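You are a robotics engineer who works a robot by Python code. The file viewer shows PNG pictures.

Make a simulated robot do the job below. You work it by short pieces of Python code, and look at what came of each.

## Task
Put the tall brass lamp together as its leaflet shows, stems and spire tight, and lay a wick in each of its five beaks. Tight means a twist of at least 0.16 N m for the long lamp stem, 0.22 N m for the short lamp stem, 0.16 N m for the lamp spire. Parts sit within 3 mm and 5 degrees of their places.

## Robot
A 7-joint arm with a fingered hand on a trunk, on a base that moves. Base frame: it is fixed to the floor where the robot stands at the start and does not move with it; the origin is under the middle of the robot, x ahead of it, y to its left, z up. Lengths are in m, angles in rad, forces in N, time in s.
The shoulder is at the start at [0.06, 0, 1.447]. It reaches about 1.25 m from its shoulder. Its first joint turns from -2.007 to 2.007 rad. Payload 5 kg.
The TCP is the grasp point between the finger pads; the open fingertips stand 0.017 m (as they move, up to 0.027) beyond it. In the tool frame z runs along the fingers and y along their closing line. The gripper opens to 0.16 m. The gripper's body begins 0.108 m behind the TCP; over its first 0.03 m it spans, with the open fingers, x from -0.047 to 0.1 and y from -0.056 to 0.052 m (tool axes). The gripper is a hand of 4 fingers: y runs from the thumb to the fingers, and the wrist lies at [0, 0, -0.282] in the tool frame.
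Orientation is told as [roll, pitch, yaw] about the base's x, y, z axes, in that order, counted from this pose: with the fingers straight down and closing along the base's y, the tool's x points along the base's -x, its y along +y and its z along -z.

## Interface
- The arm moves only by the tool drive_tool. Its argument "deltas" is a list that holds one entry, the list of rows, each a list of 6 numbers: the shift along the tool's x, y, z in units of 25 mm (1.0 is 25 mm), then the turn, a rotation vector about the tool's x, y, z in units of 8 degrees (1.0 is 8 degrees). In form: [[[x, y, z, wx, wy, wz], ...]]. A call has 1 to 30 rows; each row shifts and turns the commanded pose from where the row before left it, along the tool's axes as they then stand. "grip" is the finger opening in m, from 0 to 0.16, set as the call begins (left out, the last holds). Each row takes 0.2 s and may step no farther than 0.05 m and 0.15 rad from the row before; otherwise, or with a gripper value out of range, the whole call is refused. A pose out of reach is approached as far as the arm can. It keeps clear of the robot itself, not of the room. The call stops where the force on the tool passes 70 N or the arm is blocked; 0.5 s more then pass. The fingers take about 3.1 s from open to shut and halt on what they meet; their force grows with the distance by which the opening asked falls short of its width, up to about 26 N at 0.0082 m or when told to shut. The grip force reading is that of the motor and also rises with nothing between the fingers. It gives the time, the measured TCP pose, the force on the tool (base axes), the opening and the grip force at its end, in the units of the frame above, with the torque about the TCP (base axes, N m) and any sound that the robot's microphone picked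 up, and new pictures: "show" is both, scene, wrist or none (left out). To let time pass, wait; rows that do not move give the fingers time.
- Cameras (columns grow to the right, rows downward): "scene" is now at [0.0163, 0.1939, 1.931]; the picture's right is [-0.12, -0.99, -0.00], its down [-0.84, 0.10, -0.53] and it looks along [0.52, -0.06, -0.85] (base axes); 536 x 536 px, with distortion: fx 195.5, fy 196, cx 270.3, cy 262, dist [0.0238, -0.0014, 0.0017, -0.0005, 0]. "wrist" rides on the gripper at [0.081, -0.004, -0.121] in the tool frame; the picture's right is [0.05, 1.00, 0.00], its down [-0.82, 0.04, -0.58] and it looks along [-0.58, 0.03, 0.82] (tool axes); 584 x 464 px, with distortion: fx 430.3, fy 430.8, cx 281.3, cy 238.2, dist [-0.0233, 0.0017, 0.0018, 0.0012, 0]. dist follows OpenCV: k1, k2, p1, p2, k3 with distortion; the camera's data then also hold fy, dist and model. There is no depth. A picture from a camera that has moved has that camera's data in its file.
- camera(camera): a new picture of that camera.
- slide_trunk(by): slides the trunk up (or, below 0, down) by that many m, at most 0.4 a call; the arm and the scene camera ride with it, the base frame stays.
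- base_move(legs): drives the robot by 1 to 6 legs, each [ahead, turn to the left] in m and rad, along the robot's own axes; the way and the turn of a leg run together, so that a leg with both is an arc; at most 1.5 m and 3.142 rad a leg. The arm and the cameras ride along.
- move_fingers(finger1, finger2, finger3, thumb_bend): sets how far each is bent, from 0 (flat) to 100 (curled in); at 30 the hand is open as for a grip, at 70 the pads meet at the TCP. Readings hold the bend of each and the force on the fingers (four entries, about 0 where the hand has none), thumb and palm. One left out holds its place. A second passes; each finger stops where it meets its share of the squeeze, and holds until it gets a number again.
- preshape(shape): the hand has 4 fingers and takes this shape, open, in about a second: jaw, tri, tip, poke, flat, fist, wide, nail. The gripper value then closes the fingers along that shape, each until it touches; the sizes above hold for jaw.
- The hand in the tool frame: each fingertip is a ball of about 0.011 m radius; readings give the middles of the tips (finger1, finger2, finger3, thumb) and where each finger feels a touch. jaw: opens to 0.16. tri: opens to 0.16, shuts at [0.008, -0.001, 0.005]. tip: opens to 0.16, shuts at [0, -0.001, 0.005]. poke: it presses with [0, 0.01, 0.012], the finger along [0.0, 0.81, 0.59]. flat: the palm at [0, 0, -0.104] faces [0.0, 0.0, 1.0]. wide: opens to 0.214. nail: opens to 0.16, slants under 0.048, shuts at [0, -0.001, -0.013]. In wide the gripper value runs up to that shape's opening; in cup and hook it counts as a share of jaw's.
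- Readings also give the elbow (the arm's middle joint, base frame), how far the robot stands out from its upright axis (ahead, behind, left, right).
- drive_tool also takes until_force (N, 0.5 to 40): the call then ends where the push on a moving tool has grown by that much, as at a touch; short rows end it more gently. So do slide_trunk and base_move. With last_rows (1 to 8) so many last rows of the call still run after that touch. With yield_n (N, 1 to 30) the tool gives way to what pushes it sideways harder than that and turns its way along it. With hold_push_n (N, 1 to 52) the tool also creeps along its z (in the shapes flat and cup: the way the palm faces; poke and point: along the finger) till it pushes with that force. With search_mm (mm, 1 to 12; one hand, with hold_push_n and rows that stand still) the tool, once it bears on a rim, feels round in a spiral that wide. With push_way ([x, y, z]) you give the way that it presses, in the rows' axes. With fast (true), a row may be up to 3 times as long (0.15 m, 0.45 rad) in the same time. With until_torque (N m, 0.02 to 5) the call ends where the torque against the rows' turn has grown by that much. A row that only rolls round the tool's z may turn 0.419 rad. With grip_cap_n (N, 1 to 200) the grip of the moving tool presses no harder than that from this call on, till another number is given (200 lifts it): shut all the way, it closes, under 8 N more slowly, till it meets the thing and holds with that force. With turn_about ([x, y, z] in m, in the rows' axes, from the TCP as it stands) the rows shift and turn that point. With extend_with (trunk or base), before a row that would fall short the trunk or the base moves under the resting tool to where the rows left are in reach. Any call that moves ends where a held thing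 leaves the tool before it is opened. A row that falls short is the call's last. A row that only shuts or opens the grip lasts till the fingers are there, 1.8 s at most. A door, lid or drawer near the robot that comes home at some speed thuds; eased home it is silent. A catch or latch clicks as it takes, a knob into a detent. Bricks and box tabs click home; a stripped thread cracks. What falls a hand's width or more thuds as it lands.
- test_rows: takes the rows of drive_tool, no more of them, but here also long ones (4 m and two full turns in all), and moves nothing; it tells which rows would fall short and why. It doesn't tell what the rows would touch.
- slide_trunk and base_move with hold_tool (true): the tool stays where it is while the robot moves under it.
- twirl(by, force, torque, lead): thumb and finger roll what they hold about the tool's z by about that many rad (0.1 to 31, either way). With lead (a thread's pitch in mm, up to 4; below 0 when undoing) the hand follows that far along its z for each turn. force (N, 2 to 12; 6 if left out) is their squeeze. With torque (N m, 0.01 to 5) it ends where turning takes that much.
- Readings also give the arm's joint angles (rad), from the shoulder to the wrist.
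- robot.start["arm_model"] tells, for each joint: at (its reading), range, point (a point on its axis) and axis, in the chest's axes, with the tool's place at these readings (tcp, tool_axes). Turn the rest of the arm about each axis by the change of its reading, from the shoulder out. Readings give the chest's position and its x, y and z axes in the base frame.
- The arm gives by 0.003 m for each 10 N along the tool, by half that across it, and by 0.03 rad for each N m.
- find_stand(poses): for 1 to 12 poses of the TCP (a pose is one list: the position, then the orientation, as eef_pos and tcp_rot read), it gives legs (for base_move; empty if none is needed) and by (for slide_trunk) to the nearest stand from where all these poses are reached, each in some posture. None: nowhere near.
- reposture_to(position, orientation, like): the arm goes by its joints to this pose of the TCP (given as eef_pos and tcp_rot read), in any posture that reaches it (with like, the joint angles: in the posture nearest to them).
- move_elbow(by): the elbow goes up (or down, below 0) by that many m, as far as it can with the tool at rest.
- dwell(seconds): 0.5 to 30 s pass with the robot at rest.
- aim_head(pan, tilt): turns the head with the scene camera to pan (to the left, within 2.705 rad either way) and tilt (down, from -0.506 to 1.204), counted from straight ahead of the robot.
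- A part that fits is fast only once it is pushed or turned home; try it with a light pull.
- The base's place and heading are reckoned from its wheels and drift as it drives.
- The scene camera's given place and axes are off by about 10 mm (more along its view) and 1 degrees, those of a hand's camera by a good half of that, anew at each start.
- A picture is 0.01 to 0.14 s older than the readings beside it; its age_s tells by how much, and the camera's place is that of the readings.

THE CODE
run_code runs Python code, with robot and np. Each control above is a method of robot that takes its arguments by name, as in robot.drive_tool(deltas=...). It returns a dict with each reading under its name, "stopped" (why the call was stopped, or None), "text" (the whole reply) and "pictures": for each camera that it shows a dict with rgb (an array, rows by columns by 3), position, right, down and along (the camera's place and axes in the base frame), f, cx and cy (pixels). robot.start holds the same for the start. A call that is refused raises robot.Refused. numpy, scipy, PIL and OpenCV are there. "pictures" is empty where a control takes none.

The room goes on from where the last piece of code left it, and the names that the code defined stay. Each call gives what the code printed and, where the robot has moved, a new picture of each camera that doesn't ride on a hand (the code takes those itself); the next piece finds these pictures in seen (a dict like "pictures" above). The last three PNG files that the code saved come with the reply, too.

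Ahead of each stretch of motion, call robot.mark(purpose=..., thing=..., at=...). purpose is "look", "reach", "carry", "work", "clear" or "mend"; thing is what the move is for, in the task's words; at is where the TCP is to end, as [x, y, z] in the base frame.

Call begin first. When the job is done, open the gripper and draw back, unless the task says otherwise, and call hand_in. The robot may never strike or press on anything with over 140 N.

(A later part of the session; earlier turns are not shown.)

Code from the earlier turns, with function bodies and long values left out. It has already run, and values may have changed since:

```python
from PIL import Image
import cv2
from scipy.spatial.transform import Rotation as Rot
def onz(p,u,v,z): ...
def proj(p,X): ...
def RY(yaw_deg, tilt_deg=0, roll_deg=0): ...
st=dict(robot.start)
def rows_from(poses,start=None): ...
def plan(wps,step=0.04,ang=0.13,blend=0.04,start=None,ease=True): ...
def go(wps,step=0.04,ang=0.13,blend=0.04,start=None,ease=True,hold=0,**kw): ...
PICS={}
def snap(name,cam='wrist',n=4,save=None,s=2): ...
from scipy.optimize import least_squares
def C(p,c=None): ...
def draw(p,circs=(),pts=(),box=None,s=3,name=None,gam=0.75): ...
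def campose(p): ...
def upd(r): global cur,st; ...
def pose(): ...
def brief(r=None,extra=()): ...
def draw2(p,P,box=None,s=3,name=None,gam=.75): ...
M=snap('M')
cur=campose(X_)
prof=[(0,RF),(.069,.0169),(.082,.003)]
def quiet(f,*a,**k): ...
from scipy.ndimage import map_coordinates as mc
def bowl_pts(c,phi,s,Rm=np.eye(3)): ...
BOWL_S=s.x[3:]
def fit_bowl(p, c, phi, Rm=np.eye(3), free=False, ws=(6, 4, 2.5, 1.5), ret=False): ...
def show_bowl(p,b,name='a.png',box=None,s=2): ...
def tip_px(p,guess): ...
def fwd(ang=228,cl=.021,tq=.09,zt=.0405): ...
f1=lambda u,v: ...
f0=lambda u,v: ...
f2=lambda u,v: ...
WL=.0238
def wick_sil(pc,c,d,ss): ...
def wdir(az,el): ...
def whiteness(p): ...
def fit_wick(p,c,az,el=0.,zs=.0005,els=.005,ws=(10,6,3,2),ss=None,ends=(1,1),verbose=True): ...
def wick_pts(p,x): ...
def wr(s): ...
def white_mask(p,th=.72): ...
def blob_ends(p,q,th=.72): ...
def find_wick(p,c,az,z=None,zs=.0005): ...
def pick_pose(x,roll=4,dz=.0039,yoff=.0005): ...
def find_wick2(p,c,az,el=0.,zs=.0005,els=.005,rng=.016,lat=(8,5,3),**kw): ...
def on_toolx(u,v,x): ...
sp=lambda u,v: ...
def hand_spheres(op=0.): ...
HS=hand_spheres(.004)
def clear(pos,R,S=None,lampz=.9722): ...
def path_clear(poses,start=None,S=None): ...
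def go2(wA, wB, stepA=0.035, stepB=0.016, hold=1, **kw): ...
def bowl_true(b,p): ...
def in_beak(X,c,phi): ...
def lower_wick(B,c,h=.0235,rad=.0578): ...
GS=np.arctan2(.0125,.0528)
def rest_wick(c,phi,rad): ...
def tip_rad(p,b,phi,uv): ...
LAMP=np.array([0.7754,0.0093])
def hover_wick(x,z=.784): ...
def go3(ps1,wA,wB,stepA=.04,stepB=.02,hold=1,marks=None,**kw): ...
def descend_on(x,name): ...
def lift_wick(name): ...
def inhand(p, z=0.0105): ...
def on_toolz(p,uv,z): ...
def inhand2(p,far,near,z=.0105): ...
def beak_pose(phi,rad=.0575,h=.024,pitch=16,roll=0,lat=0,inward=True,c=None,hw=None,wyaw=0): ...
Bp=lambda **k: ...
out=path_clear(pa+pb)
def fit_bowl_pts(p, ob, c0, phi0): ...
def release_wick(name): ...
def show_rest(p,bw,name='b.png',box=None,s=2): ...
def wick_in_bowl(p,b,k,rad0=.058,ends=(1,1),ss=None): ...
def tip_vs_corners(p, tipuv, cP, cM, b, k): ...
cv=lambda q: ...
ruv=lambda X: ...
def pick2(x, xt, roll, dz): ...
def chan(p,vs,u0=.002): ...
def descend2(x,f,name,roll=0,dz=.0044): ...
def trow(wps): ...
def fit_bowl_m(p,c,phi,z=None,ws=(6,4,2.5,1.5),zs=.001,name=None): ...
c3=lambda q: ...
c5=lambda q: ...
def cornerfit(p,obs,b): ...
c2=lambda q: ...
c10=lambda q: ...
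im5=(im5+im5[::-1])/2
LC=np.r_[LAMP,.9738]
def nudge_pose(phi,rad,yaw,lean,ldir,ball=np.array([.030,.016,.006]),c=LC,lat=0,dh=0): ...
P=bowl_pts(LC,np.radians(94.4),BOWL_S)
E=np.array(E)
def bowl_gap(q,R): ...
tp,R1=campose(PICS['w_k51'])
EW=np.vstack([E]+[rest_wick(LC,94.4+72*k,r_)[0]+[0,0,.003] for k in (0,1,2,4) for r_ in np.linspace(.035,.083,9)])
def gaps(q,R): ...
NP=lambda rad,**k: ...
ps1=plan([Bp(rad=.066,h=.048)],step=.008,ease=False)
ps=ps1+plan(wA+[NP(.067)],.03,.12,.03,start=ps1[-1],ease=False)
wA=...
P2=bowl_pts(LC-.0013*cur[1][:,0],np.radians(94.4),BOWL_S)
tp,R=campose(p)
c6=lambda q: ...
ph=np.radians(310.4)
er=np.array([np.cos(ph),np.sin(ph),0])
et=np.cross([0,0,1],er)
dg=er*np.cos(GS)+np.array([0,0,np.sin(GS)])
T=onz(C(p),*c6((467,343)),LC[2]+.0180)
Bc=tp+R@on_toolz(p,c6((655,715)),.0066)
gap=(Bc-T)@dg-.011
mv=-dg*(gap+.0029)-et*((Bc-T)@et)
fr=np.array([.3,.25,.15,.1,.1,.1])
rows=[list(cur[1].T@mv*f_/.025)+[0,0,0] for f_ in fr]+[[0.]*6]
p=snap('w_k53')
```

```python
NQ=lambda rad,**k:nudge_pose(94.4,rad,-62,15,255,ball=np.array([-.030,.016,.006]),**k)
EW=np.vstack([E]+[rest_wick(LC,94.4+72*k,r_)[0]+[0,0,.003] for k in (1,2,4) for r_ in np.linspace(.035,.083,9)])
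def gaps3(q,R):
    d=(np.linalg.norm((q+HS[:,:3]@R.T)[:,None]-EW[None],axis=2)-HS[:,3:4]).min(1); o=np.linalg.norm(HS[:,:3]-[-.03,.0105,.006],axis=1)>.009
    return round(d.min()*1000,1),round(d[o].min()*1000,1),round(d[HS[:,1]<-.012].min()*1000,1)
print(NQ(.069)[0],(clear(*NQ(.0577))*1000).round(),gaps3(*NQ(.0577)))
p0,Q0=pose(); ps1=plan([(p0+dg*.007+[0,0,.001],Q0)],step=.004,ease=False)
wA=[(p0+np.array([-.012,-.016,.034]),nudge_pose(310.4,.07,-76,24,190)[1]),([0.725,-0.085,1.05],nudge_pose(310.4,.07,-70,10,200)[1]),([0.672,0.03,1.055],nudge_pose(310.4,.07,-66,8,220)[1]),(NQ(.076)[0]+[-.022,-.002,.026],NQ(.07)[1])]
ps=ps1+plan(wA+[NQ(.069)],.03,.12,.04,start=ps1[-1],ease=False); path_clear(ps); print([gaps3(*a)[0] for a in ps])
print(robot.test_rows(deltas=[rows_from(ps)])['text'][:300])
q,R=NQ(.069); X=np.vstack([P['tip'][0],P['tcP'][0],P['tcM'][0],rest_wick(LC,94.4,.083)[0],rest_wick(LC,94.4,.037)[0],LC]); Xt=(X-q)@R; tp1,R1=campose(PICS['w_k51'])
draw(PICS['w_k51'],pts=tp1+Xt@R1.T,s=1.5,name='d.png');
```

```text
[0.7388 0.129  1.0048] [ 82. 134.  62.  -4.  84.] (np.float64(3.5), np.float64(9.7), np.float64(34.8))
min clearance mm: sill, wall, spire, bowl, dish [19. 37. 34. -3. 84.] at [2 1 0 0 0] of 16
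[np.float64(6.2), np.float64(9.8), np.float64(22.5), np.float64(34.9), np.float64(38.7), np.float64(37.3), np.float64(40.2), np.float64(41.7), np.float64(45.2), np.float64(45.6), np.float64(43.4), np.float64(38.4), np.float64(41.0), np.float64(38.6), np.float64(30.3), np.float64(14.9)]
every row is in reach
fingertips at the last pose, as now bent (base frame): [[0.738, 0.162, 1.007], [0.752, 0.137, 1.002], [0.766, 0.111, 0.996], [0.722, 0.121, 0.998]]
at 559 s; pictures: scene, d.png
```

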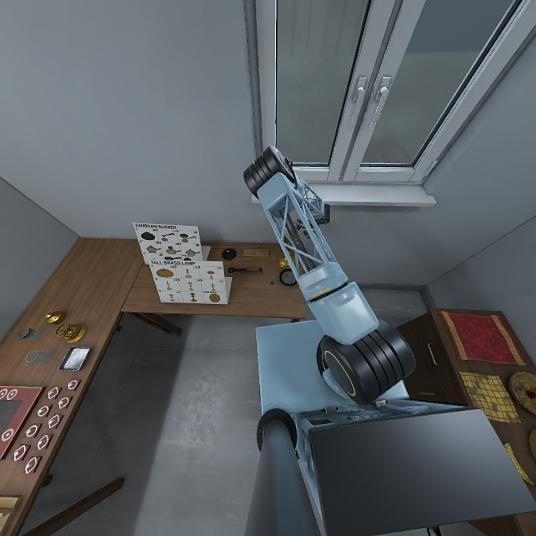

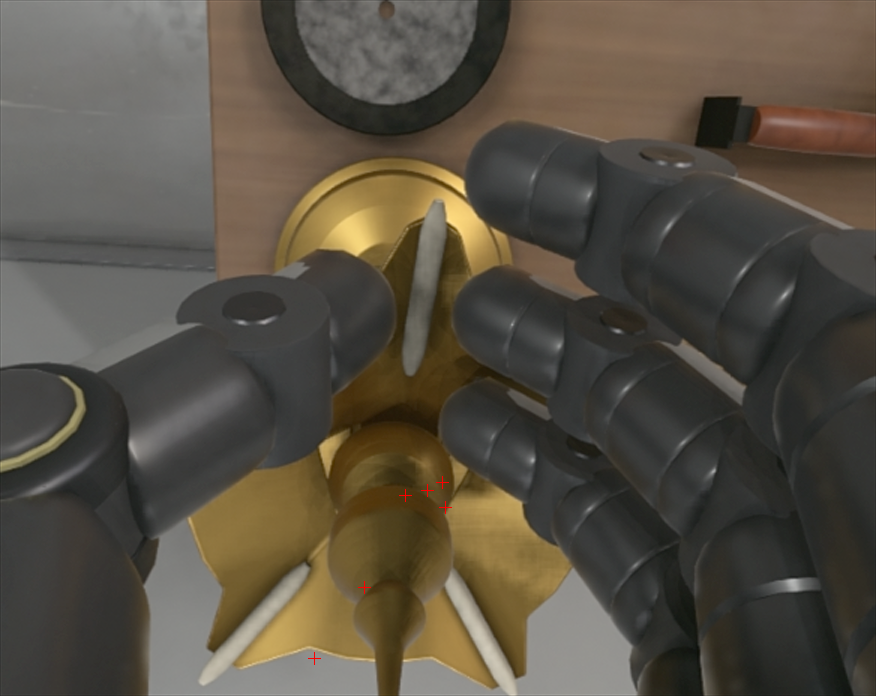

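```python
robot.mark(purpose='reach',thing='wick',at=[float(v) for v in NQ(.060)[0]])
r=go3(ps1,wA,[NQ(.069)],stepA=.032,stepB=.012)
p=snap('w_k54'); b=fit_bowl(p,LC-.0013*cur[1][:,0],np.radians(94.4),ws=(8,5,3,1.5)); show_bowl(p,b,'b.png',box=(60,240,400,464),s=4); print(NQ(.069)[0],st['fingertips'])
```

```text
min clearance mm: sill, wall, spire, bowl, dish [19. 37. 34. -3. 84.] at [2 1 0 0 0] of 19
pose [0.7382 0.1289 1.0054] [ 10.12  11.09 -61.1 ] | stopped None | time_s 563.2 | eef_pos [0.7371, 0.1281, 1.006] | ft_force [0.1, -0.2, 0.7] | ft_torque [0.03, 0.0, -0.02] | width 0.0114 | finger_force 0.0 | finger forces [0.0, 0.0, 0.0, 0.1, 0.0, 0.1] | q7 1.682 []
bowl [0.7782 0.0084 0.9692] phi 95.1 normal [0. 0. 1.] n 49 res 0.45 in tool [-0.1295 -0.0248  0.0072] [ 0.192  0.173 -0.966]
[0.7388 0.129  1.0048] [[0.0303, 0.0163, 0.0066], [-0.0001, 0.0166, 0.0058], [-0.0294, 0.0157, 0.0062], [0.0001, -0.0176, 0.0033]]
at 563 s; pictures: scene, b.png
```

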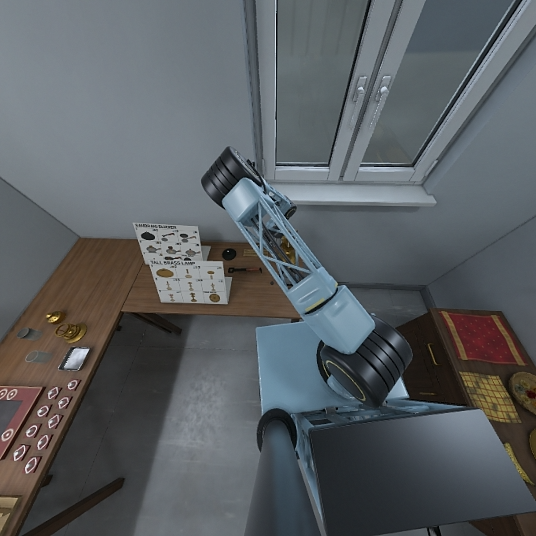

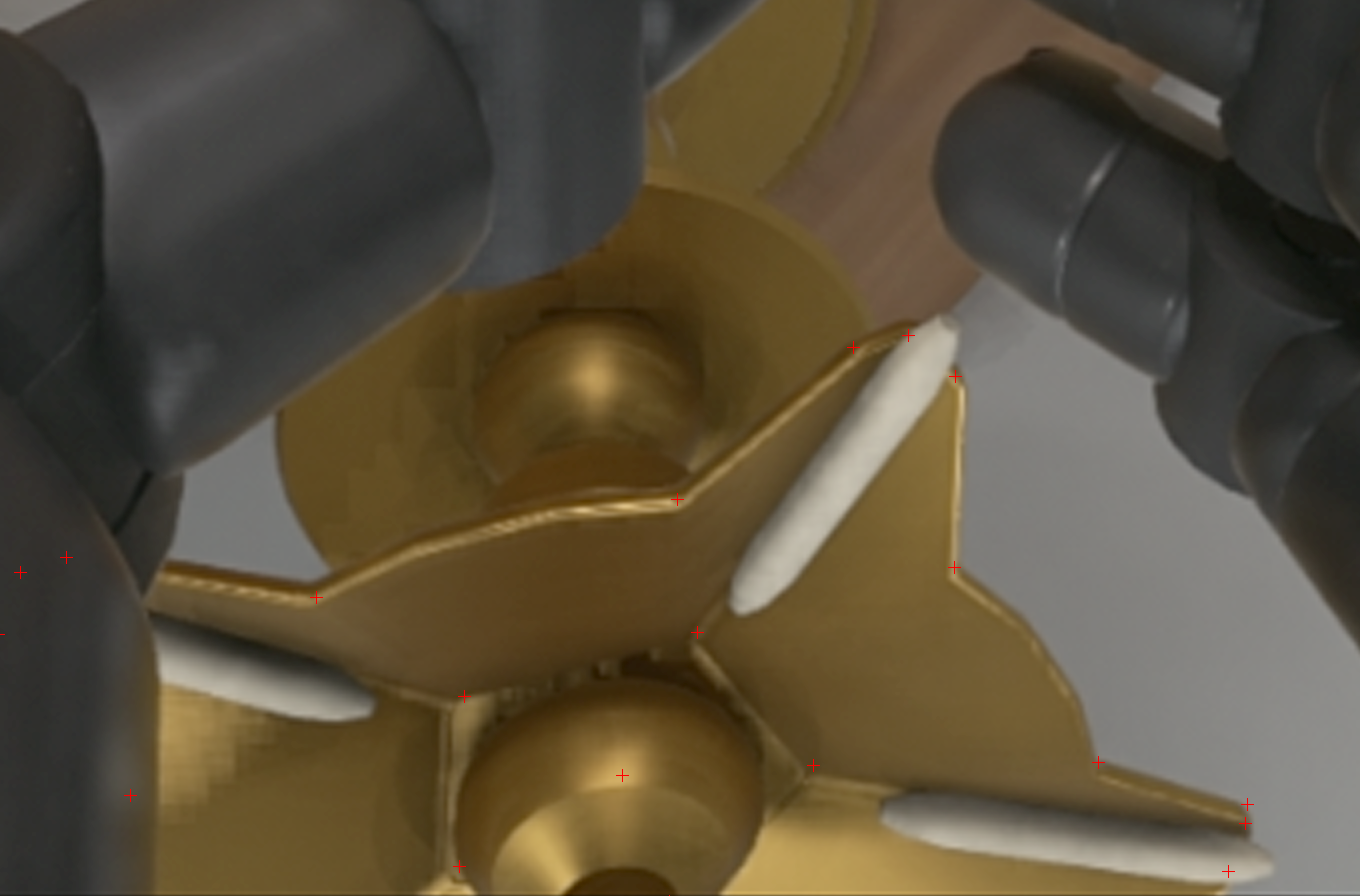

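```python
p=PICS['w_k54']; tp,R=campose(p); c4=lambda q:(np.array(q,float)+.5)/4-.5+[60,240]
obs=[('rimP',0,c4((683,501))),('rimM',0,c4((954,573))),('tcP',0,c4((868,347))),('tcM',0,c4((961,386))),('rimM',1,c4((314,601))),('rimP',4,c4((1097,768))),('tcP',4,c4((1246,809))),('pent',0,c4((694,645))),('pent',1,c4((448,704))),('pent',4,c4((805,775)))]
b2=cornerfit(p,obs,(LC,np.radians(94.4)))
x0=wick_in_bowl(p,b2,0,rad0=.06); x4=wick_in_bowl(p,b2,-1,rad0=.056)
print(tip_rad(p,b2,np.degrees(b2[1]),c4((948,322))),tip_rad(p,b2,np.degrees(b2[1]),c4((741,607))))
print(tip_rad(p,b2,np.degrees(b2[1])-72,c4((1273,864))),tip_rad(p,b2,np.degrees(b2[1])-72,c4((883,812))))
ph=b2[1]; er=np.array([np.cos(ph),np.sin(ph),0]); et=np.cross([0,0,1],er); dg=er*np.cos(GS)+np.array([0,0,np.sin(GS)])
T=x0[:3]+dg*WL
for z in (.0062,.0082):
    Bc=tp+R@on_toolz(p,c4((1037,172)),z); print((Bc-tp)@R,'along',(Bc-T)@dg,'side',(Bc-T)@et,'up',(Bc-T)@np.cross(dg,et))
draw2(p,np.vstack([wick_pts(p,x0),wick_pts(p,x4)]+[Bc+.011*np.array([np.cos(a),np.sin(a),0])@np.array([C(p)['right'],C(p)['down']]+[[0,0,0]]) for a in np.linspace(0,6.28,40)]),(200,240,400,464),5,'b.png');
```

```text
[0.7769 0.0091 0.9711] 94.2 [-1.   0.4  0.6  0.4 -2.1  1.1  0.1 -1.  -0.6 -0.9  0.1  1.4  0.   2.1  0.  -2.   2.5 -1.1  0.9 -0.3]
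beak 94 rad,lat,h [58.   0.2 12.2] yaw 0.1
beak 22 rad,lat,h [55.2 -0.3 11.3] yaw 0.7
(np.float64(0.082), array([0.6, 0.4])) (np.float64(0.0346), array([-0.7, -0.5]))
(np.float64(0.0787), array([ 0., -0.])) (np.float64(0.032), array([ 0.2, -1. ]))
[-0.0296  0.0148  0.0062] along 0.023018364898133064 side 0.003651175833115643 up 0.002173403660135215
[-0.0313  0.0151  0.0082] along 0.021627524739469706 side 0.002493259445542424 up 0.0002371656874199992
at 563 s; pictures: b.png
```

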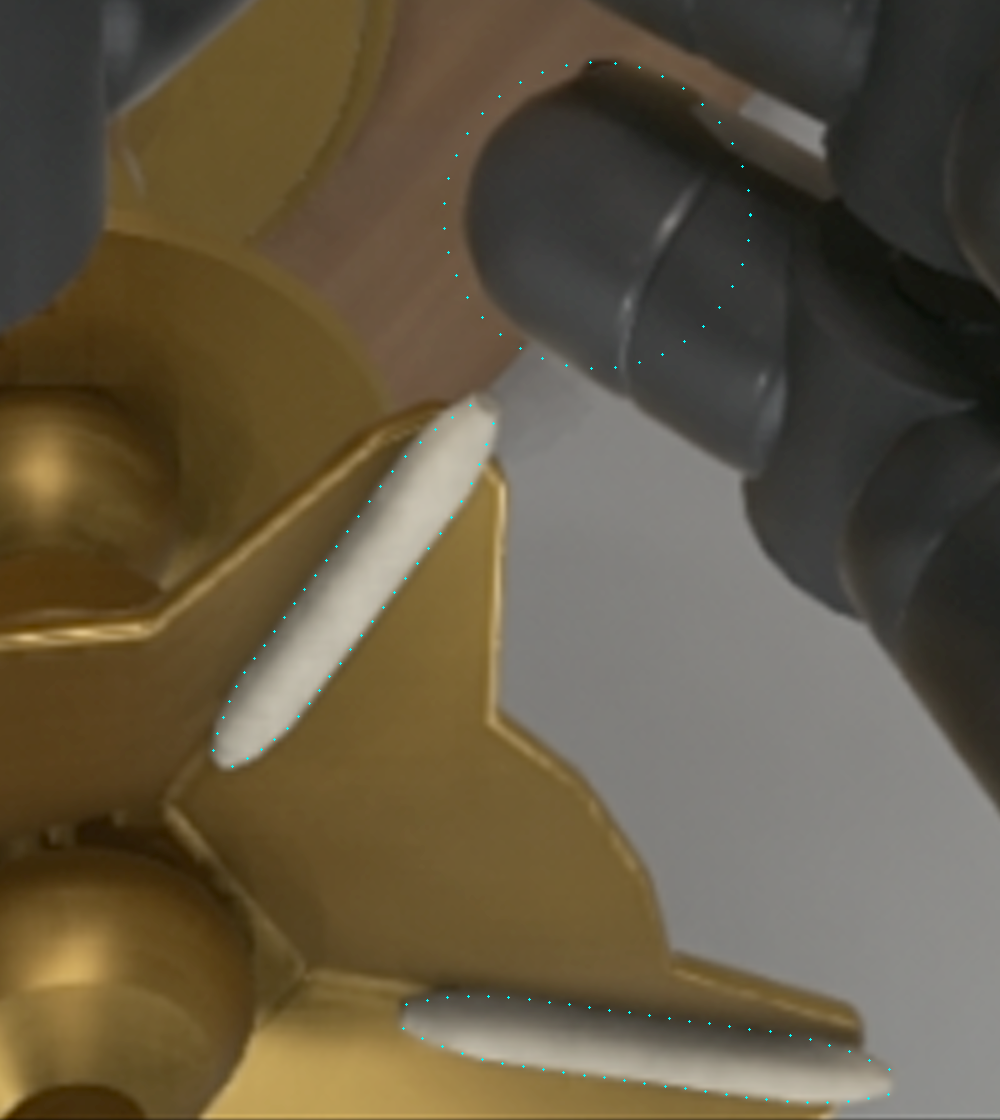

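```python
BF={}
BF['w_k54']=b2
obs=[('rimM',4,c3((133,891))),('tcM',4,c3((117,1013))),('tcP',4,c3((183,1048))),('rimP',4,c3((316,998))),('rimM',0,c3((563,1002))),('tcM',0,c3((693,1054))),('tcP',0,c3((760,1019))),('rimP',0,c3((749,904))),('tcP',2,c3((403,140))),('tcM',2,c3((511,140))),('pent',2,c3((449,491))),('pent',3,c3((287,599)))]
BF['w_k36']=quiet(cornerfit,PICS['w_k36'],obs,b2)
obs=[('rimM',3,c3((73,829))),('tcM',3,c3((47,939))),('tcP',3,c3((105,980))),('rimP',3,c3((236,941))),('rimM',4,c3((464,959))),('tcM',4,c3((577,1017))),('tcP',4,c3((642,990))),('rimP',4,c3((641,881))),('tcP',1,c5((165,264))),('tip',1,c5((243,231)))]
BF['w_k48']=quiet(cornerfit,PICS['w_k48'],obs,b2)
for k in ('w_k27','w_k29'): BF[k]=quiet(fit_bowl,PICS[k],np.array([.7745,.0105,.973]),np.radians(94),ws=(8,5,3,1.5))
def rad_at(nm,k,dl,rad0):
    p=PICS[nm]; b=BF[nm]; ph=np.degrees(b[1])+72*k; c,az,el=rest_wick(b[0],ph,rad0)
    x=fit_wick(p,c+[0,0,dl],az,el,zs=.00002,els=.001,ws=(7,4,2.5,2),verbose=False); v=in_beak(x[:3],b[0],ph); return v[0],v[1]
for k,r0,nms in ((0,.059,('w_k36','w_k54')),(-1,.0555,('w_k27','w_k29','w_k36','w_k48','w_k54'))):
    for dl in (-.0005,0,.0005,.001,.0015): print(k,dl,[tuple(float(v) for v in rad_at(nm,k,dl,r0)) for nm in nms])
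```

```text
0 -0.0005 [(59.6, -0.3), (57.6, -0.2)]
0 0 [(59.2, -0.2), (57.9, 0.1)]
0 0.0005 [(58.8, 0.0), (58.2, 0.4)]
0 0.001 [(58.3, 0.2), (58.5, 0.6)]
0 0.0015 [(57.9, 0.4), (58.8, 0.9)]
-1 -0.0005 [(56.2, -0.3), (56.3, -0.3), (56.6, -0.0), (56.9, -0.4), (55.5, -1.0)]
-1 0 [(56.0, -0.5), (56.1, -0.4), (56.1, -0.2), (56.5, -0.3), (55.3, -0.4)]
-1 0.0005 [(56.1, -0.6), (56.2, -0.6), (55.7, -0.4), (56.0, -0.1), (55.0, 0.2)]
-1 0.001 [(55.9, -0.8), (56.0, -0.7), (55.3, -0.6), (55.6, 0.1), (54.8, 0.8)]
-1 0.0015 [(55.6, -0.9), (55.7, -0.9), (54.9, -0.8), (55.2, 0.2), (54.5, 1.4)]
at 563 s; pictures: none, as the robot has not moved
```

```python
p=PICS['w_k48']; pc=C(p); G=cv2.GaussianBlur(p['rgb'].astype(float),(0,0),.7); yel=(G[...,1]-G[...,2])/(G[...,1]+1)
for nm in ('w_k48','w_k33','w_k51'):
    p=PICS[nm]; pc=C(p); G=cv2.GaussianBlur(p['rgb'].astype(float),(0,0),.7); yel=(G[...,1]-G[...,2])/(G[...,1]+1); pts=[]
    for a in np.radians(np.arange(0,360,4)):
        rr=np.arange(.066,.086,.0002); X=np.c_[LAMP[0]+rr*np.cos(a),LAMP[1]+rr*np.sin(a),np.full(len(rr),.7445)]; q=proj(pc,X)
        if q.min()<2 or q[:,0].max()>580 or q[:,1].max()>460: continue
        v=mc(yel,[q[:,1],q[:,0]],order=1); r_=mc(G[...,0]-G[...,2],[q[:,1],q[:,0]],order=1)
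        if v[:8].mean()>.45 and v[-10:].mean()<.36 and r_[-10:].mean()>15:
            k=np.where(v>(v[:25].max()+v[-10:].mean())/2)[0].max(); pts.append(X[k,:2])
    pts=np.array(pts); s=least_squares(lambda x:np.linalg.norm(pts-x[:2],axis=1)-x[2],[*LAMP,.075],loss='soft_l1',f_scale=.0005); print(nm,len(pts),s.x.round(4),np.abs(s.fun).mean().round(4))
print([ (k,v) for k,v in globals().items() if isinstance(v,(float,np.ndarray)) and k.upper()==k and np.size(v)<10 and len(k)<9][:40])
```

```text
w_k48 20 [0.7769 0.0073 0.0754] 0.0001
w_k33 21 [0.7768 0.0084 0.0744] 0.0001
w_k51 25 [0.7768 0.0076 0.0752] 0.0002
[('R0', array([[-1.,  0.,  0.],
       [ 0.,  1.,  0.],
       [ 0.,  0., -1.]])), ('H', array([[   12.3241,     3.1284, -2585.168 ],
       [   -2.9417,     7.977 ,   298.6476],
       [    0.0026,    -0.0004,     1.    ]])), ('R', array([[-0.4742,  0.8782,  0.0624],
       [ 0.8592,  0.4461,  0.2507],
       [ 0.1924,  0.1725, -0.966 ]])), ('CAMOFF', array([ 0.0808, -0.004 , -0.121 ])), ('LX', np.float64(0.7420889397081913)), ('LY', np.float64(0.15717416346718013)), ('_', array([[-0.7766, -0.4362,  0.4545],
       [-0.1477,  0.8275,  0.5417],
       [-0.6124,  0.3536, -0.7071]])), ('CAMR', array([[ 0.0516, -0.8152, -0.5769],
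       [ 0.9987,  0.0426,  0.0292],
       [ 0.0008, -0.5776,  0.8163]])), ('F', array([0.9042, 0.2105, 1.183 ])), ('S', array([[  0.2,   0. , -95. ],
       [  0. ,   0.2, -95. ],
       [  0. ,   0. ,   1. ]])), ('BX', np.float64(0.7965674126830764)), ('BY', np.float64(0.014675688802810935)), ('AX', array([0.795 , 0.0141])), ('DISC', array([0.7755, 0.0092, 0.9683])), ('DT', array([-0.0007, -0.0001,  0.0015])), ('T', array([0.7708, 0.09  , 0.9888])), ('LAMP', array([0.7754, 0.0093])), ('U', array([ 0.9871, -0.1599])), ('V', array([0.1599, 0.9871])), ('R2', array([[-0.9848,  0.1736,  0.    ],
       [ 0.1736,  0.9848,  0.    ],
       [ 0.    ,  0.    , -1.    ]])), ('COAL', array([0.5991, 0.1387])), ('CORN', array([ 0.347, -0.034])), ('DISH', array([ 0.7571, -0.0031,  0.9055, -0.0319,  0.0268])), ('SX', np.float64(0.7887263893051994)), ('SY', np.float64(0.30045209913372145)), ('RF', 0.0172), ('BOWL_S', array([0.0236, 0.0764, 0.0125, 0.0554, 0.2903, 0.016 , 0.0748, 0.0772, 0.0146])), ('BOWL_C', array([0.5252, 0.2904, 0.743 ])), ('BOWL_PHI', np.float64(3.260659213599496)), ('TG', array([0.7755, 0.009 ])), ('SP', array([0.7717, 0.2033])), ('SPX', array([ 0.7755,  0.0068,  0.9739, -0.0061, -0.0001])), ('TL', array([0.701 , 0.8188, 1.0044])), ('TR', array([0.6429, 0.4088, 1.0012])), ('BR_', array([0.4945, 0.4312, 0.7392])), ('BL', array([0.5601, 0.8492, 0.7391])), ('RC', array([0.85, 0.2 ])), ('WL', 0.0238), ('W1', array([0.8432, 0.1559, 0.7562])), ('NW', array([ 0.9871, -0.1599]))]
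at 563 s; pictures: none, as the robot has not moved
```

```python
PH1=22.4; er1=np.array([np.cos(np.radians(PH1)),np.sin(np.radians(PH1)),0]); et1=np.cross([0,0,1],er1); dg1=er1*np.cos(GS)+np.array([0,0,np.sin(GS)]); n1=np.cross(dg1,et1)
B1=np.array([.030,.016,.0063]); NAILS=np.array([[x_+dx,y_,.0198] for x_ in (.03,0,-.03) for dx in (-.007,0,.007) for y_ in (.0165,.0205)]+[[dx,-.021,.0198] for dx in (-.007,.007)])
HS2=HS.copy(); m=(HS2[:,2]>-.012)&(HS2[:,1]>0); HS2[m,1]+=np.where(np.abs(HS2[m,0])>.01,.0055,.003); m=(HS2[:,2]>-.012)&(HS2[:,1]<0); HS2[m,1]-=.0025
def drag_pose(rc,yaw,lean,ldir,gap=0,c=LC,lat=0):
    X=rest_wick(c,PH1,rc)[0]+n1*(.0139+gap)+et1*lat
    l=np.array([np.cos(np.radians(ldir)),np.sin(np.radians(ldir)),0]); R=Rot.from_rotvec(np.cross([0,0,1],l)*np.radians(lean)).as_matrix()@RY(yaw)
    return X-R@B1,R
# surface points of the bowl and the wicks
SB=[]
for i in range(5):
    for s_,(rk,tk) in ((1,('rimP','tcP')),(-1,('rimM','tcM'))):
        for a in np.linspace(0,1,16):
            g=P['pent'][i]*(1-a)+P['tip'][i]*a; e=P[rk][i]+(P[tk][i]-P[rk][i])*np.clip((a-.55)/.45,0,1)
            SB+=[g+(e-g)*t for t in np.linspace(0,1,8)]
SB=np.vstack([SB,E]); WA=np.array([rest_wick(LC,PH1,r_)[0] for r_ in np.linspace(.033,.080,30)]); WO=np.array([rest_wick(LC,PH1+72*k,r_)[0] for k in (1,2,3,4) for r_ in np.linspace(.034,.082,10)])
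oth=np.linalg.norm(HS2[:,:3]-B1,axis=1)>.010
tp1,R1=campose(PICS['w_k51']); pix=lambda q,R,X:proj(C(PICS['w_k51']),tp1+((X-q)@R)@R1.T)
res=[]
for rc in (.060,.068):
  for yaw in range(-30,91,10):
    for lean in range(20,46,5):
        for ld in range(130,291,15):
            q,R=drag_pose(rc,yaw,lean,ld); c1=clear(q,R,HS2)
            if c1[:3].min()<.008: continue
            N=q+NAILS@R.T; Sx=q+HS2[:,:3]@R.T
            dn=min(np.linalg.norm(N[:,None]-SB,axis=2).min(),np.linalg.norm(N[:,None]-WA,axis=2).min()-.0029)
            db=(np.linalg.norm(Sx[:,None]-np.vstack([SB,WA+n1*.002,WO+[0,0,.003]]),axis=2)-HS2[:,3:4])[oth].min()
            low=((N[:6]-(q+R@B1))@n1).min()+.011
            res.append((round(min(dn,db)*1000,1),round(low*1000,1),rc,yaw,lean,ld,(c1[:3]*1000).round().tolist(),round(dn*1000,1),round(db*1000,1),pix(q,R,WA[[0,-1]]).round().tolist()))
res.sort(key=lambda t:-min(t[0],t[1]+3)); print(len(res))
for t in res[:25]: print(t)
```

```text
556
(np.float64(0.9), np.float64(-1.4), 0.068, 0, 45, 235, [10.0, 28.0, 11.0], np.float64(0.9), np.float64(11.9), [[289.0, -29.0], [326.0, 122.0]])
(np.float64(0.7), np.float64(-1.9), 0.06, -20, 40, 220, [27.0, 35.0, 8.0], np.float64(0.7), np.float64(1.5), [[268.0, 27.0], [353.0, 132.0]])
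(np.float64(0.7), np.float64(-1.9), 0.068, -20, 40, 220, [20.0, 28.0, 15.0], np.float64(0.7), np.float64(5.4), [[248.0, 2.0], [342.0, 118.0]])
(np.float64(0.6), np.float64(-2.1), 0.068, 20, 45, 130, [23.0, 35.0, 39.0], np.float64(1.0), np.float64(0.6), [[406.0, -34.0], [366.0, 146.0]])
(np.float64(0.5), np.float64(-2.5), 0.068, -10, 40, 220, [20.0, 29.0, 12.0], np.float64(0.5), np.float64(12.4), [[271.0, -18.0], [338.0, 118.0]])
(np.float64(0.5), np.float64(-0.7), 0.068, -10, 45, 235, [10.0, 26.0, 15.0], np.float64(1.2), np.float64(0.5), [[264.0, -12.0], [330.0, 124.0]])
(np.float64(1.6), np.float64(-2.5), 0.068, 20, 40, 130, [13.0, 34.0, 39.0], np.float64(1.6), np.float64(1.8), [[401.0, -33.0], [362.0, 146.0]])
(np.float64(0.3), np.float64(-2.2), 0.06, -20, 35, 220, [18.0, 34.0, 15.0], np.float64(0.3), np.float64(4.5), [[269.0, 26.0], [357.0, 136.0]])
(np.float64(0.3), np.float64(-2.6), 0.06, -10, 35, 220, [18.0, 34.0, 12.0], np.float64(0.3), np.float64(11.4), [[286.0, 11.0], [350.0, 139.0]])
(np.float64(0.3), np.float64(-1.1), 0.06, -10, 40, 235, [9.0, 32.0, 12.0], np.float64(0.3), np.float64(0.5), [[279.0, 17.0], [343.0, 143.0]])
(np.float64(0.3), np.float64(-1.7), 0.068, -30, 35, 220, [13.0, 29.0, 23.0], np.float64(0.3), np.float64(1.9), [[231.0, 23.0], [349.0, 119.0]])
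(np.float64(0.3), np.float64(-2.2), 0.068, -20, 35, 220, [12.0, 27.0, 22.0], np.float64(0.3), np.float64(10.1), [[249.0, 0.0], [346.0, 121.0]])
(np.float64(0.3), np.float64(-2.6), 0.068, -10, 35, 220, [11.0, 27.0, 19.0], np.float64(0.3), np.float64(12.7), [[271.0, -19.0], [342.0, 122.0]])
(np.float64(1.1), np.float64(-2.8), 0.068, 10, 45, 130, [27.0, 33.0, 39.0], np.float64(1.1), np.float64(1.3), [[381.0, -42.0], [373.0, 141.0]])
(np.float64(0.3), np.float64(-2.8), 0.068, 30, 45, 145, [38.0, 43.0, 33.0], np.float64(0.3), np.float64(0.4), [[424.0, -31.0], [359.0, 138.0]])
(np.float64(0.7), np.float64(-2.9), 0.068, 0, 40, 220, [21.0, 30.0, 9.0], np.float64(0.7), np.float64(11.9), [[297.0, -33.0], [335.0, 118.0]])
(np.float64(0.3), np.float64(-3.0), 0.06, 0, 35, 220, [17.0, 36.0, 10.0], np.float64(0.3), np.float64(10.6), [[306.0, -0.0], [342.0, 140.0]])
(np.float64(0.4), np.float64(-3.0), 0.06, 20, 35, 130, [10.0, 40.0, 31.0], np.float64(0.7), np.float64(0.4), [[388.0, 4.0], [354.0, 170.0]])
(np.float64(0.4), np.float64(-3.0), 0.068, 0, 35, 220, [10.0, 29.0, 16.0], np.float64(0.4), np.float64(12.0), [[297.0, -34.0], [337.0, 122.0]])
(np.float64(0.0), np.float64(-2.7), 0.068, 30, 45, 130, [22.0, 38.0, 36.0], np.float64(1.6), np.float64(0.0), [[428.0, -21.0], [358.0, 149.0]])
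(np.float64(1.1), np.float64(-3.1), 0.068, 10, 40, 130, [17.0, 31.0, 39.0], np.float64(1.1), np.float64(2.4), [[377.0, -40.0], [370.0, 141.0]])
(np.float64(-0.2), np.float64(-2.3), 0.06, -20, 30, 220, [10.0, 33.0, 22.0], np.float64(-0.2), np.float64(5.9), [[271.0, 25.0], [362.0, 140.0]])
(np.float64(-0.2), np.float64(-2.7), 0.06, -10, 30, 220, [10.0, 33.0, 19.0], np.float64(-0.2), np.float64(11.1), [[287.0, 11.0], [354.0, 143.0]])
(np.float64(-0.2), np.float64(-2.3), 0.068, -30, 45, 205, [42.0, 35.0, 10.0], np.float64(-0.2), np.float64(1.7), [[235.0, 23.0], [346.0, 106.0]])
(np.float64(-0.2), np.float64(-2.8), 0.068, -20, 45, 205, [41.0, 34.0, 9.0], np.float64(-0.2), np.float64(10.0), [[254.0, 1.0], [344.0, 107.0]])
at 563 s; pictures: none, as the robot has not moved
```

```python
from scipy.special import erf
from scipy.ndimage import gaussian_filter, distance_transform_edt as edt
g=im5[475-130:475+131,475+100:475+451]   # lateral +-26 mm, radius 20..90 mm, 0.2 mm/px
yy,xx_=np.meshgrid((np.arange(g.shape[0])-130)*.2,20+np.arange(g.shape[1])*.2,indexing='ij'); ya=np.abs(yy); rho=np.hypot(xx_,yy)
def sd_poly(Pp,X,Y):
    d=np.full(X.shape,1e9); 
    for a,b_ in zip(Pp[:-1],Pp[1:]):
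        e=b_-a; t=np.clip(((X-a[0])*e[0]+(Y-a[1])*e[1])/(e@e),0,1); d=np.minimum(d,np.hypot(X-a[0]-t*e[0],Y-a[1]-t*e[1]))
    return d
from matplotlib.path import Path as MP
pol=lambda r,a:np.array([r*np.cos(a),r*np.sin(a)])
star=np.array([pol(76.4,0),pol(74.8,.0772)]+[pol(55.4,a) for a in np.linspace(.2903,.9,8)])
ss_=np.linspace(-WL,WL,25); prof=np.c_[ss_*1000*np.cos(GS),wr(ss_)*1000]; wk=np.vstack([[prof[0,0],0],prof,[prof[-1,0],0]])
def sdf(Pp,X,Y,close):
    ins=MP(np.vstack([Pp,close])).contains_points(np.c_[X.ravel(),Y.ravel()+1e-4]).reshape(X.shape); return sd_poly(Pp,X,Y)*np.where(ins,-1,1)
step=lambda d:np.clip(.5-d/.3,0,1)[...,None]
def render(v):
    s,c,o,w,sg,Rb,r2,w2,gl=v[:9]; col=v[9:].reshape(-1,3); X,Y=xx_/s,ya/s
    I=np.zeros(g.shape)+col[0]; over=lambda I,m,c_:I*(1-m)+m*c_
    I=over(I,step(rho-Rb),col[1]); I=over(I,step(rho-r2),col[2]); I=over(I,step(np.abs(rho-r2)-w2/2),col[5]); I=over(I,step(np.abs(rho-Rb-o)-w/2),col[5])
    d=sdf(star,X,Y,[[0,60],[0,-1],[76.4,-1]])*s; I=over(I,step(d),col[3]); I=over(I,step(np.abs(d-o)-w/2),col[5])
    I=over(I,step(np.maximum(ya-gl/2,np.abs(X-42)-18.4)),col[5])
    d=sdf(wk,X-c,Y,[[23,-1],[-23,-1]])*s; I=over(I,step(d),col[4]); I=over(I,step(np.abs(d-o)-w/2),col[5])
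    return gaussian_filter(I,(sg*5,sg*5,0),mode='nearest')
M=(xx_>26)&(xx_<87)&(ya<22)&(ya<xx_*.7); M[::2]=0; M[:,::2]=0
v0=np.r_[1,57.5,0,.8,1.8,75,68,.8,.8, 163,155,145, 80,62,40, 92,70,40, 106,78,41, 160,150,130, 30,25,20]
out=[]
for fix in (None,0.,.5):
    f=lambda v:np.r_[(render(v)-g)[M].ravel(),(v[-3:]-v0[-3:])*3,0 if fix is None else (v[2]-fix)*3000]
    so=least_squares(f,v0,diff_step=None,x_scale=np.r_[.01,.5,.2,.2,.2,.5,.5,.2,.2,np.full(18,5)],jac='2-point',max_nfev=14); out.append(so.x)
    print(fix,so.x[:9].round(3),so.x[-6:].round(),'rms',np.sqrt(np.mean(so.fun**2)).round(3))
    break
Image.fromarray(np.clip((np.vstack([g,render(out[0])])-40)*2,0,255).astype(np.uint8)).resize((702,1044)).save('a.png')
```

```text
Traceback (most recent call last):
  File "code244", line 10, in <module>
    from matplotlib.path import Path as MP
ModuleNotFoundError: No module named 'matplotlib'
at 563 s; pictures: none, as the robot has not moved
```

```python
pol=lambda r,a:np.array([r*np.cos(a),r*np.sin(a)])
star=np.array([pol(76.4,0),pol(74.8,.0772)]+[pol(55.4,a) for a in np.linspace(.2903,.9,8)])
ss_=np.array([-WL,-WL+.0035,-WL+.007,WL-.007,WL-.0035,WL]); prof=np.c_[ss_*1000*np.cos(GS),wr(ss_)*1000]; wk=np.vstack([[prof[0,0],0],prof,[prof[-1,0],0]]); print(prof)
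def inside(Pp,X,Y):
    ins=np.zeros(X.shape,bool)
    for a,b_ in zip(Pp,np.roll(Pp,-1,0)):
        if a[1]!=b_[1]: ins^=((a[1]>Y)!=(b_[1]>Y))&(X<(b_[0]-a[0])*(Y-a[1])/(b_[1]-a[1])+a[0])
    return ins
def sdf(Pp,X,Y,close): return sd_poly(Pp,X,Y)*np.where(inside(np.vstack([Pp,close]),X,Y+1e-4),-1,1)
step=lambda d:np.clip(.5-d/.3,0,1)[...,None]
def render(v):
    s,c,o,w,sg,Rb,r2,w2,gl=v[:9]; col=v[9:].reshape(-1,3); X,Y=xx_/s,ya/s
    I=np.zeros(g.shape)+col[0]; over=lambda I,m,c_:I*(1-m)+m*c_
    I=over(I,step(rho-Rb),col[1]); I=over(I,step(rho-r2),col[2]); I=over(I,step(np.abs(rho-r2)-w2/2),col[5]); I=over(I,step(np.abs(rho-Rb-o)-w/2),col[5])
    d=sdf(star,X,Y,[[0,60],[0,-1],[76.4,-1]])*s; I=over(I,step(d),col[3]); I=over(I,step(np.abs(d-o)-w/2),col[5])
    I=over(I,step(np.maximum(ya-gl/2,np.abs(X-42)-18.4)),col[5])
    d=sdf(wk,X-c,Y,[[23,-1],[-23,-1]])*s; I=over(I,step(d),col[4]); I=over(I,step(np.abs(d-o)-w/2),col[5])
    return gaussian_filter(I,(sg*5,sg*5,0),mode='nearest')
M=(xx_>26)&(xx_<87)&(ya<22)&(ya<xx_*.7); M[::2]=0; M[:,::2]=0
v0=np.r_[1,57.5,0.01,.8,1.8,75,68,.8,.8, 163,155,145, 80,62,40, 92,70,40, 106,78,41, 160,150,130, 30,25,20]
def fitleaf(fix,v):
    f=lambda v:np.r_[(render(v)-g)[M].ravel(),(v[-3:]-v0[-3:])*3,0 if fix is None else (v[2]-fix)*3000]
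    so=least_squares(f,v,x_scale=np.r_[.01,.5,.2,.2,.2,.5,.5,.2,.2,np.full(18,5)],max_nfev=10)
    print(fix,so.x[:9].round(3),so.x[-6:].round(),'rms',np.sqrt(np.mean(so.fun**2)).round(3)); return so.x
vv=fitleaf(None,v0)
Image.fromarray(np.clip((np.vstack([g,render(vv)])-40)*2,0,255).astype(np.uint8)).resize((702,1044)).save('a.png')
```

```text
[[-23.1598   1.1   ]
 [-19.754    2.06  ]
 [-16.3481   2.6856]
 [ 16.3481   2.6856]
 [ 19.754    2.06  ]
 [ 23.1598   1.1   ]]
None [ 1.002 56.955  0.458  1.198  1.882 74.237 67.373  1.343  1.37 ] [139. 124.  99.  34.  26.  15.] rms 1.879
at 563 s; pictures: a.png
```

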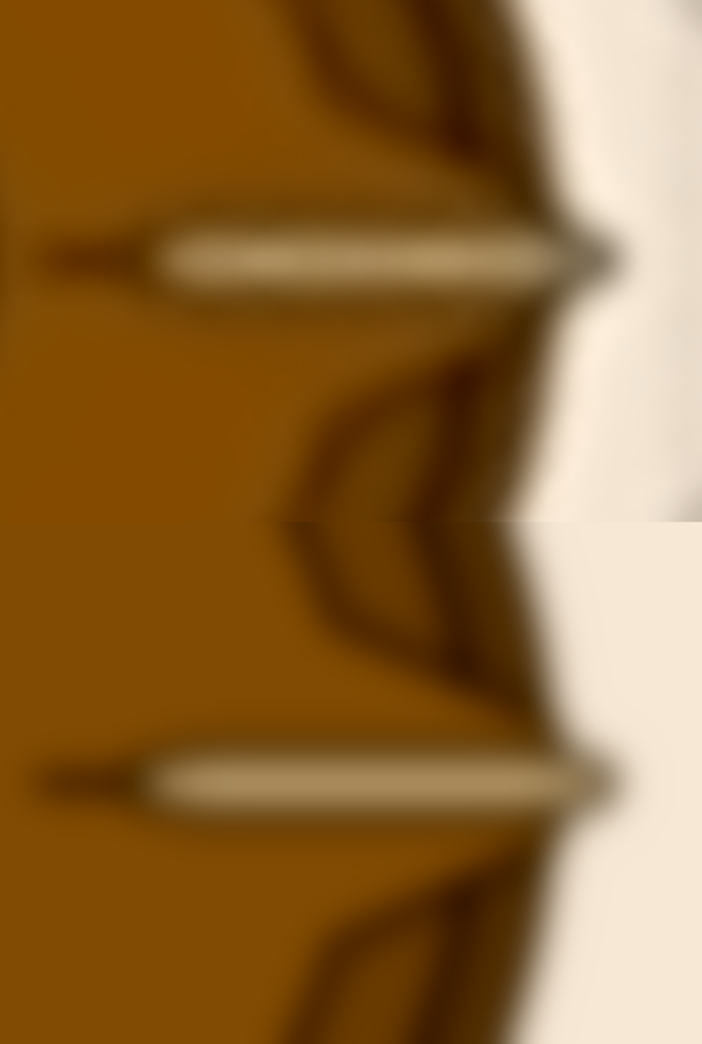

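```python
end=([0.625,0.05,1.095],RY(-15)); robot.mark(purpose='clear',thing='tall brass lamp',at=end[0])
p0,Q0=pose(); wps=[(p0+[-.018,.014,.03],Q0),([0.66,0.12,1.08],RY(-38)),end]
path_clear(plan(wps,.03,.12,.04))
r=go(wps,step=.03,ang=.12,hold=3,grip=.16,grip_cap_n=200)
p=snap('w_end'); draw(p,s=2,name='a.png',gam=.65)
b=fit_bowl(p,LC-.0013*cur[1][:,0],np.radians(94.4),free=True,ws=(6,4,2.5,1.5))
for k in range(5): wick_in_bowl(p,b,k,rad0=.057)
u,v=proj(C(p),LC[None])[0]; show_rest(p,b,'b.png',box=(int(u)-130,int(v)-130,int(u)+130,int(v)+110),s=4);
```

```text
min clearance mm: sill, wall, spire, bowl, dish [ 87. 141.  78.  12.  99.] at [0 0 0 0 0] of 11
pose [0.6243 0.0499 1.0941] [  0.16   0.06 -14.7 ] | stopped None | time_s 566.1 | eef_pos [0.6231, 0.0498, 1.0933] | ft_force [-0.3, 0.2, -0.8] | ft_torque [-0.01, 0.0, 0.01] | width 0.16 | finger_force 0.0 | q7 0.956 []
bowl [0.7761 0.0096 0.9736] phi 94.2 normal [-0.007  0.006  1.   ] n 106 res 0.33 in tool [-0.1571 -0.0008  0.1204] [ 0.01   0.007 -1.   ]
beak 94 rad,lat,h [58.1 -0.6 11.5] yaw 0.6
beak 166 rad,lat,h [58.8  0.3 11.5] yaw -0.0
beak 238 rad,lat,h [56.4  0.5 11.5] yaw 0.0
beak 310 rad,lat,h [58.2  0.2 11.5] yaw 0.0
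beak 22 rad,lat,h [55.2 -0.1 11.5] yaw 0.2
at 566 s; pictures: scene, a.png, b.png
```

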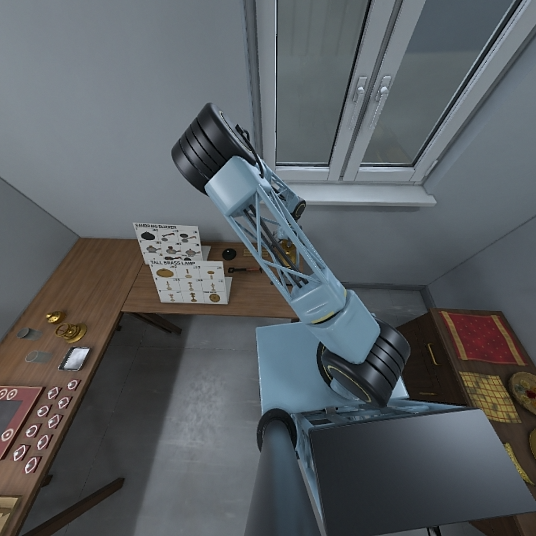

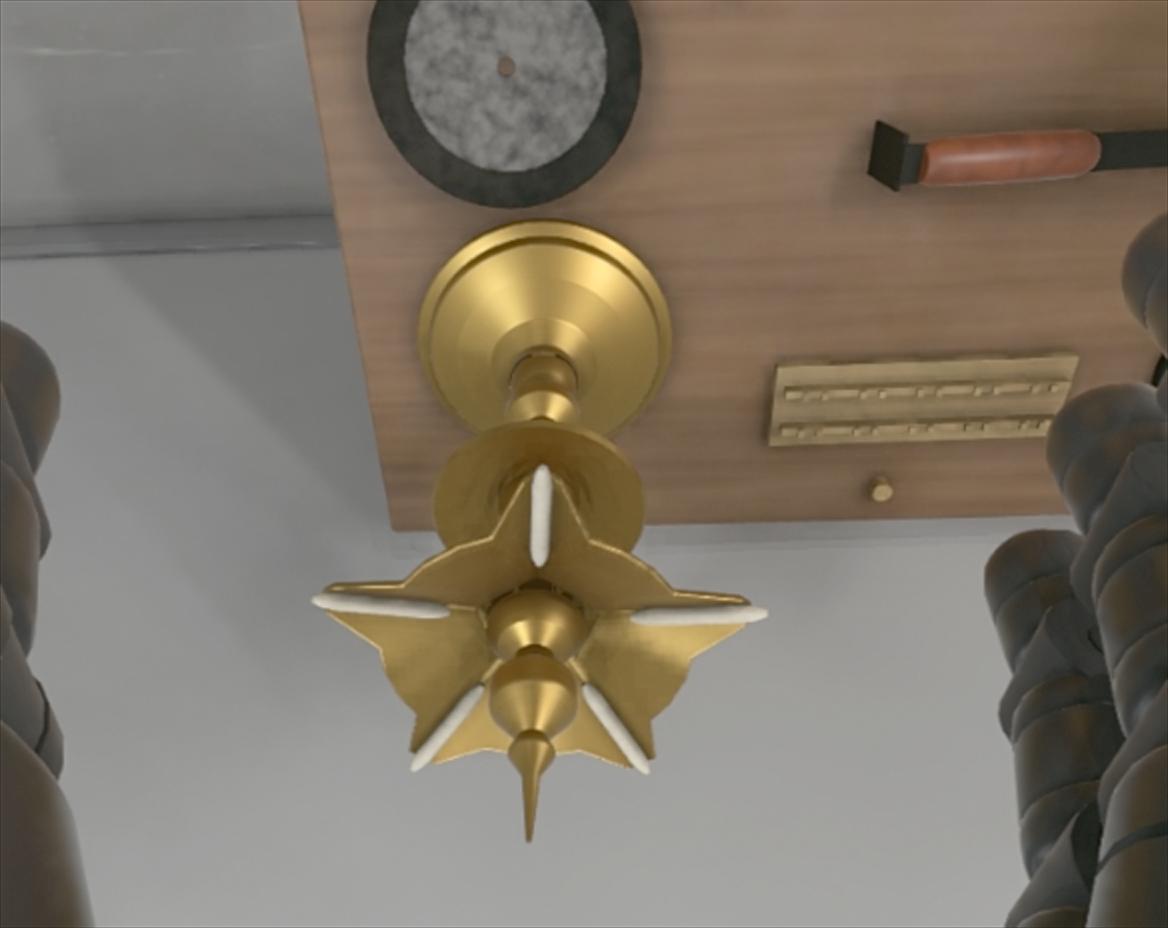

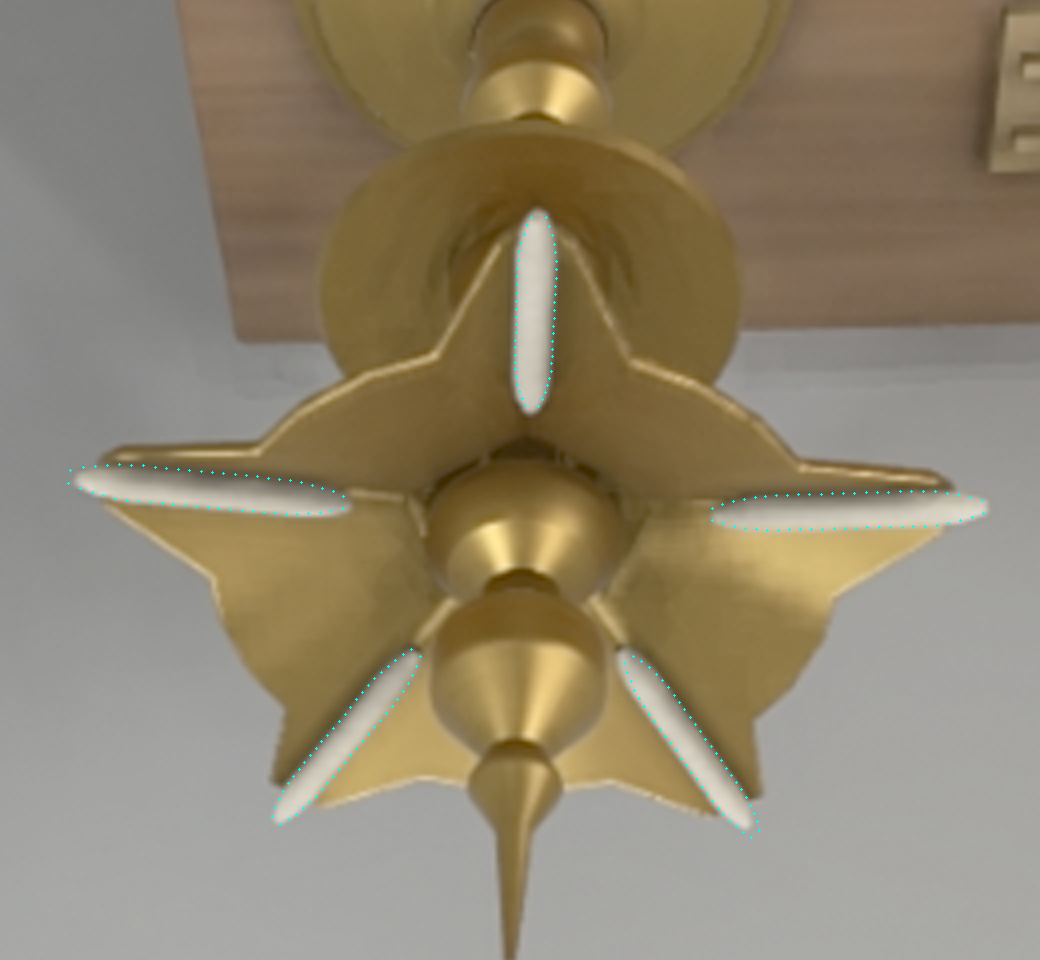

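Request:
hand_in()

```text
Handed in.
```

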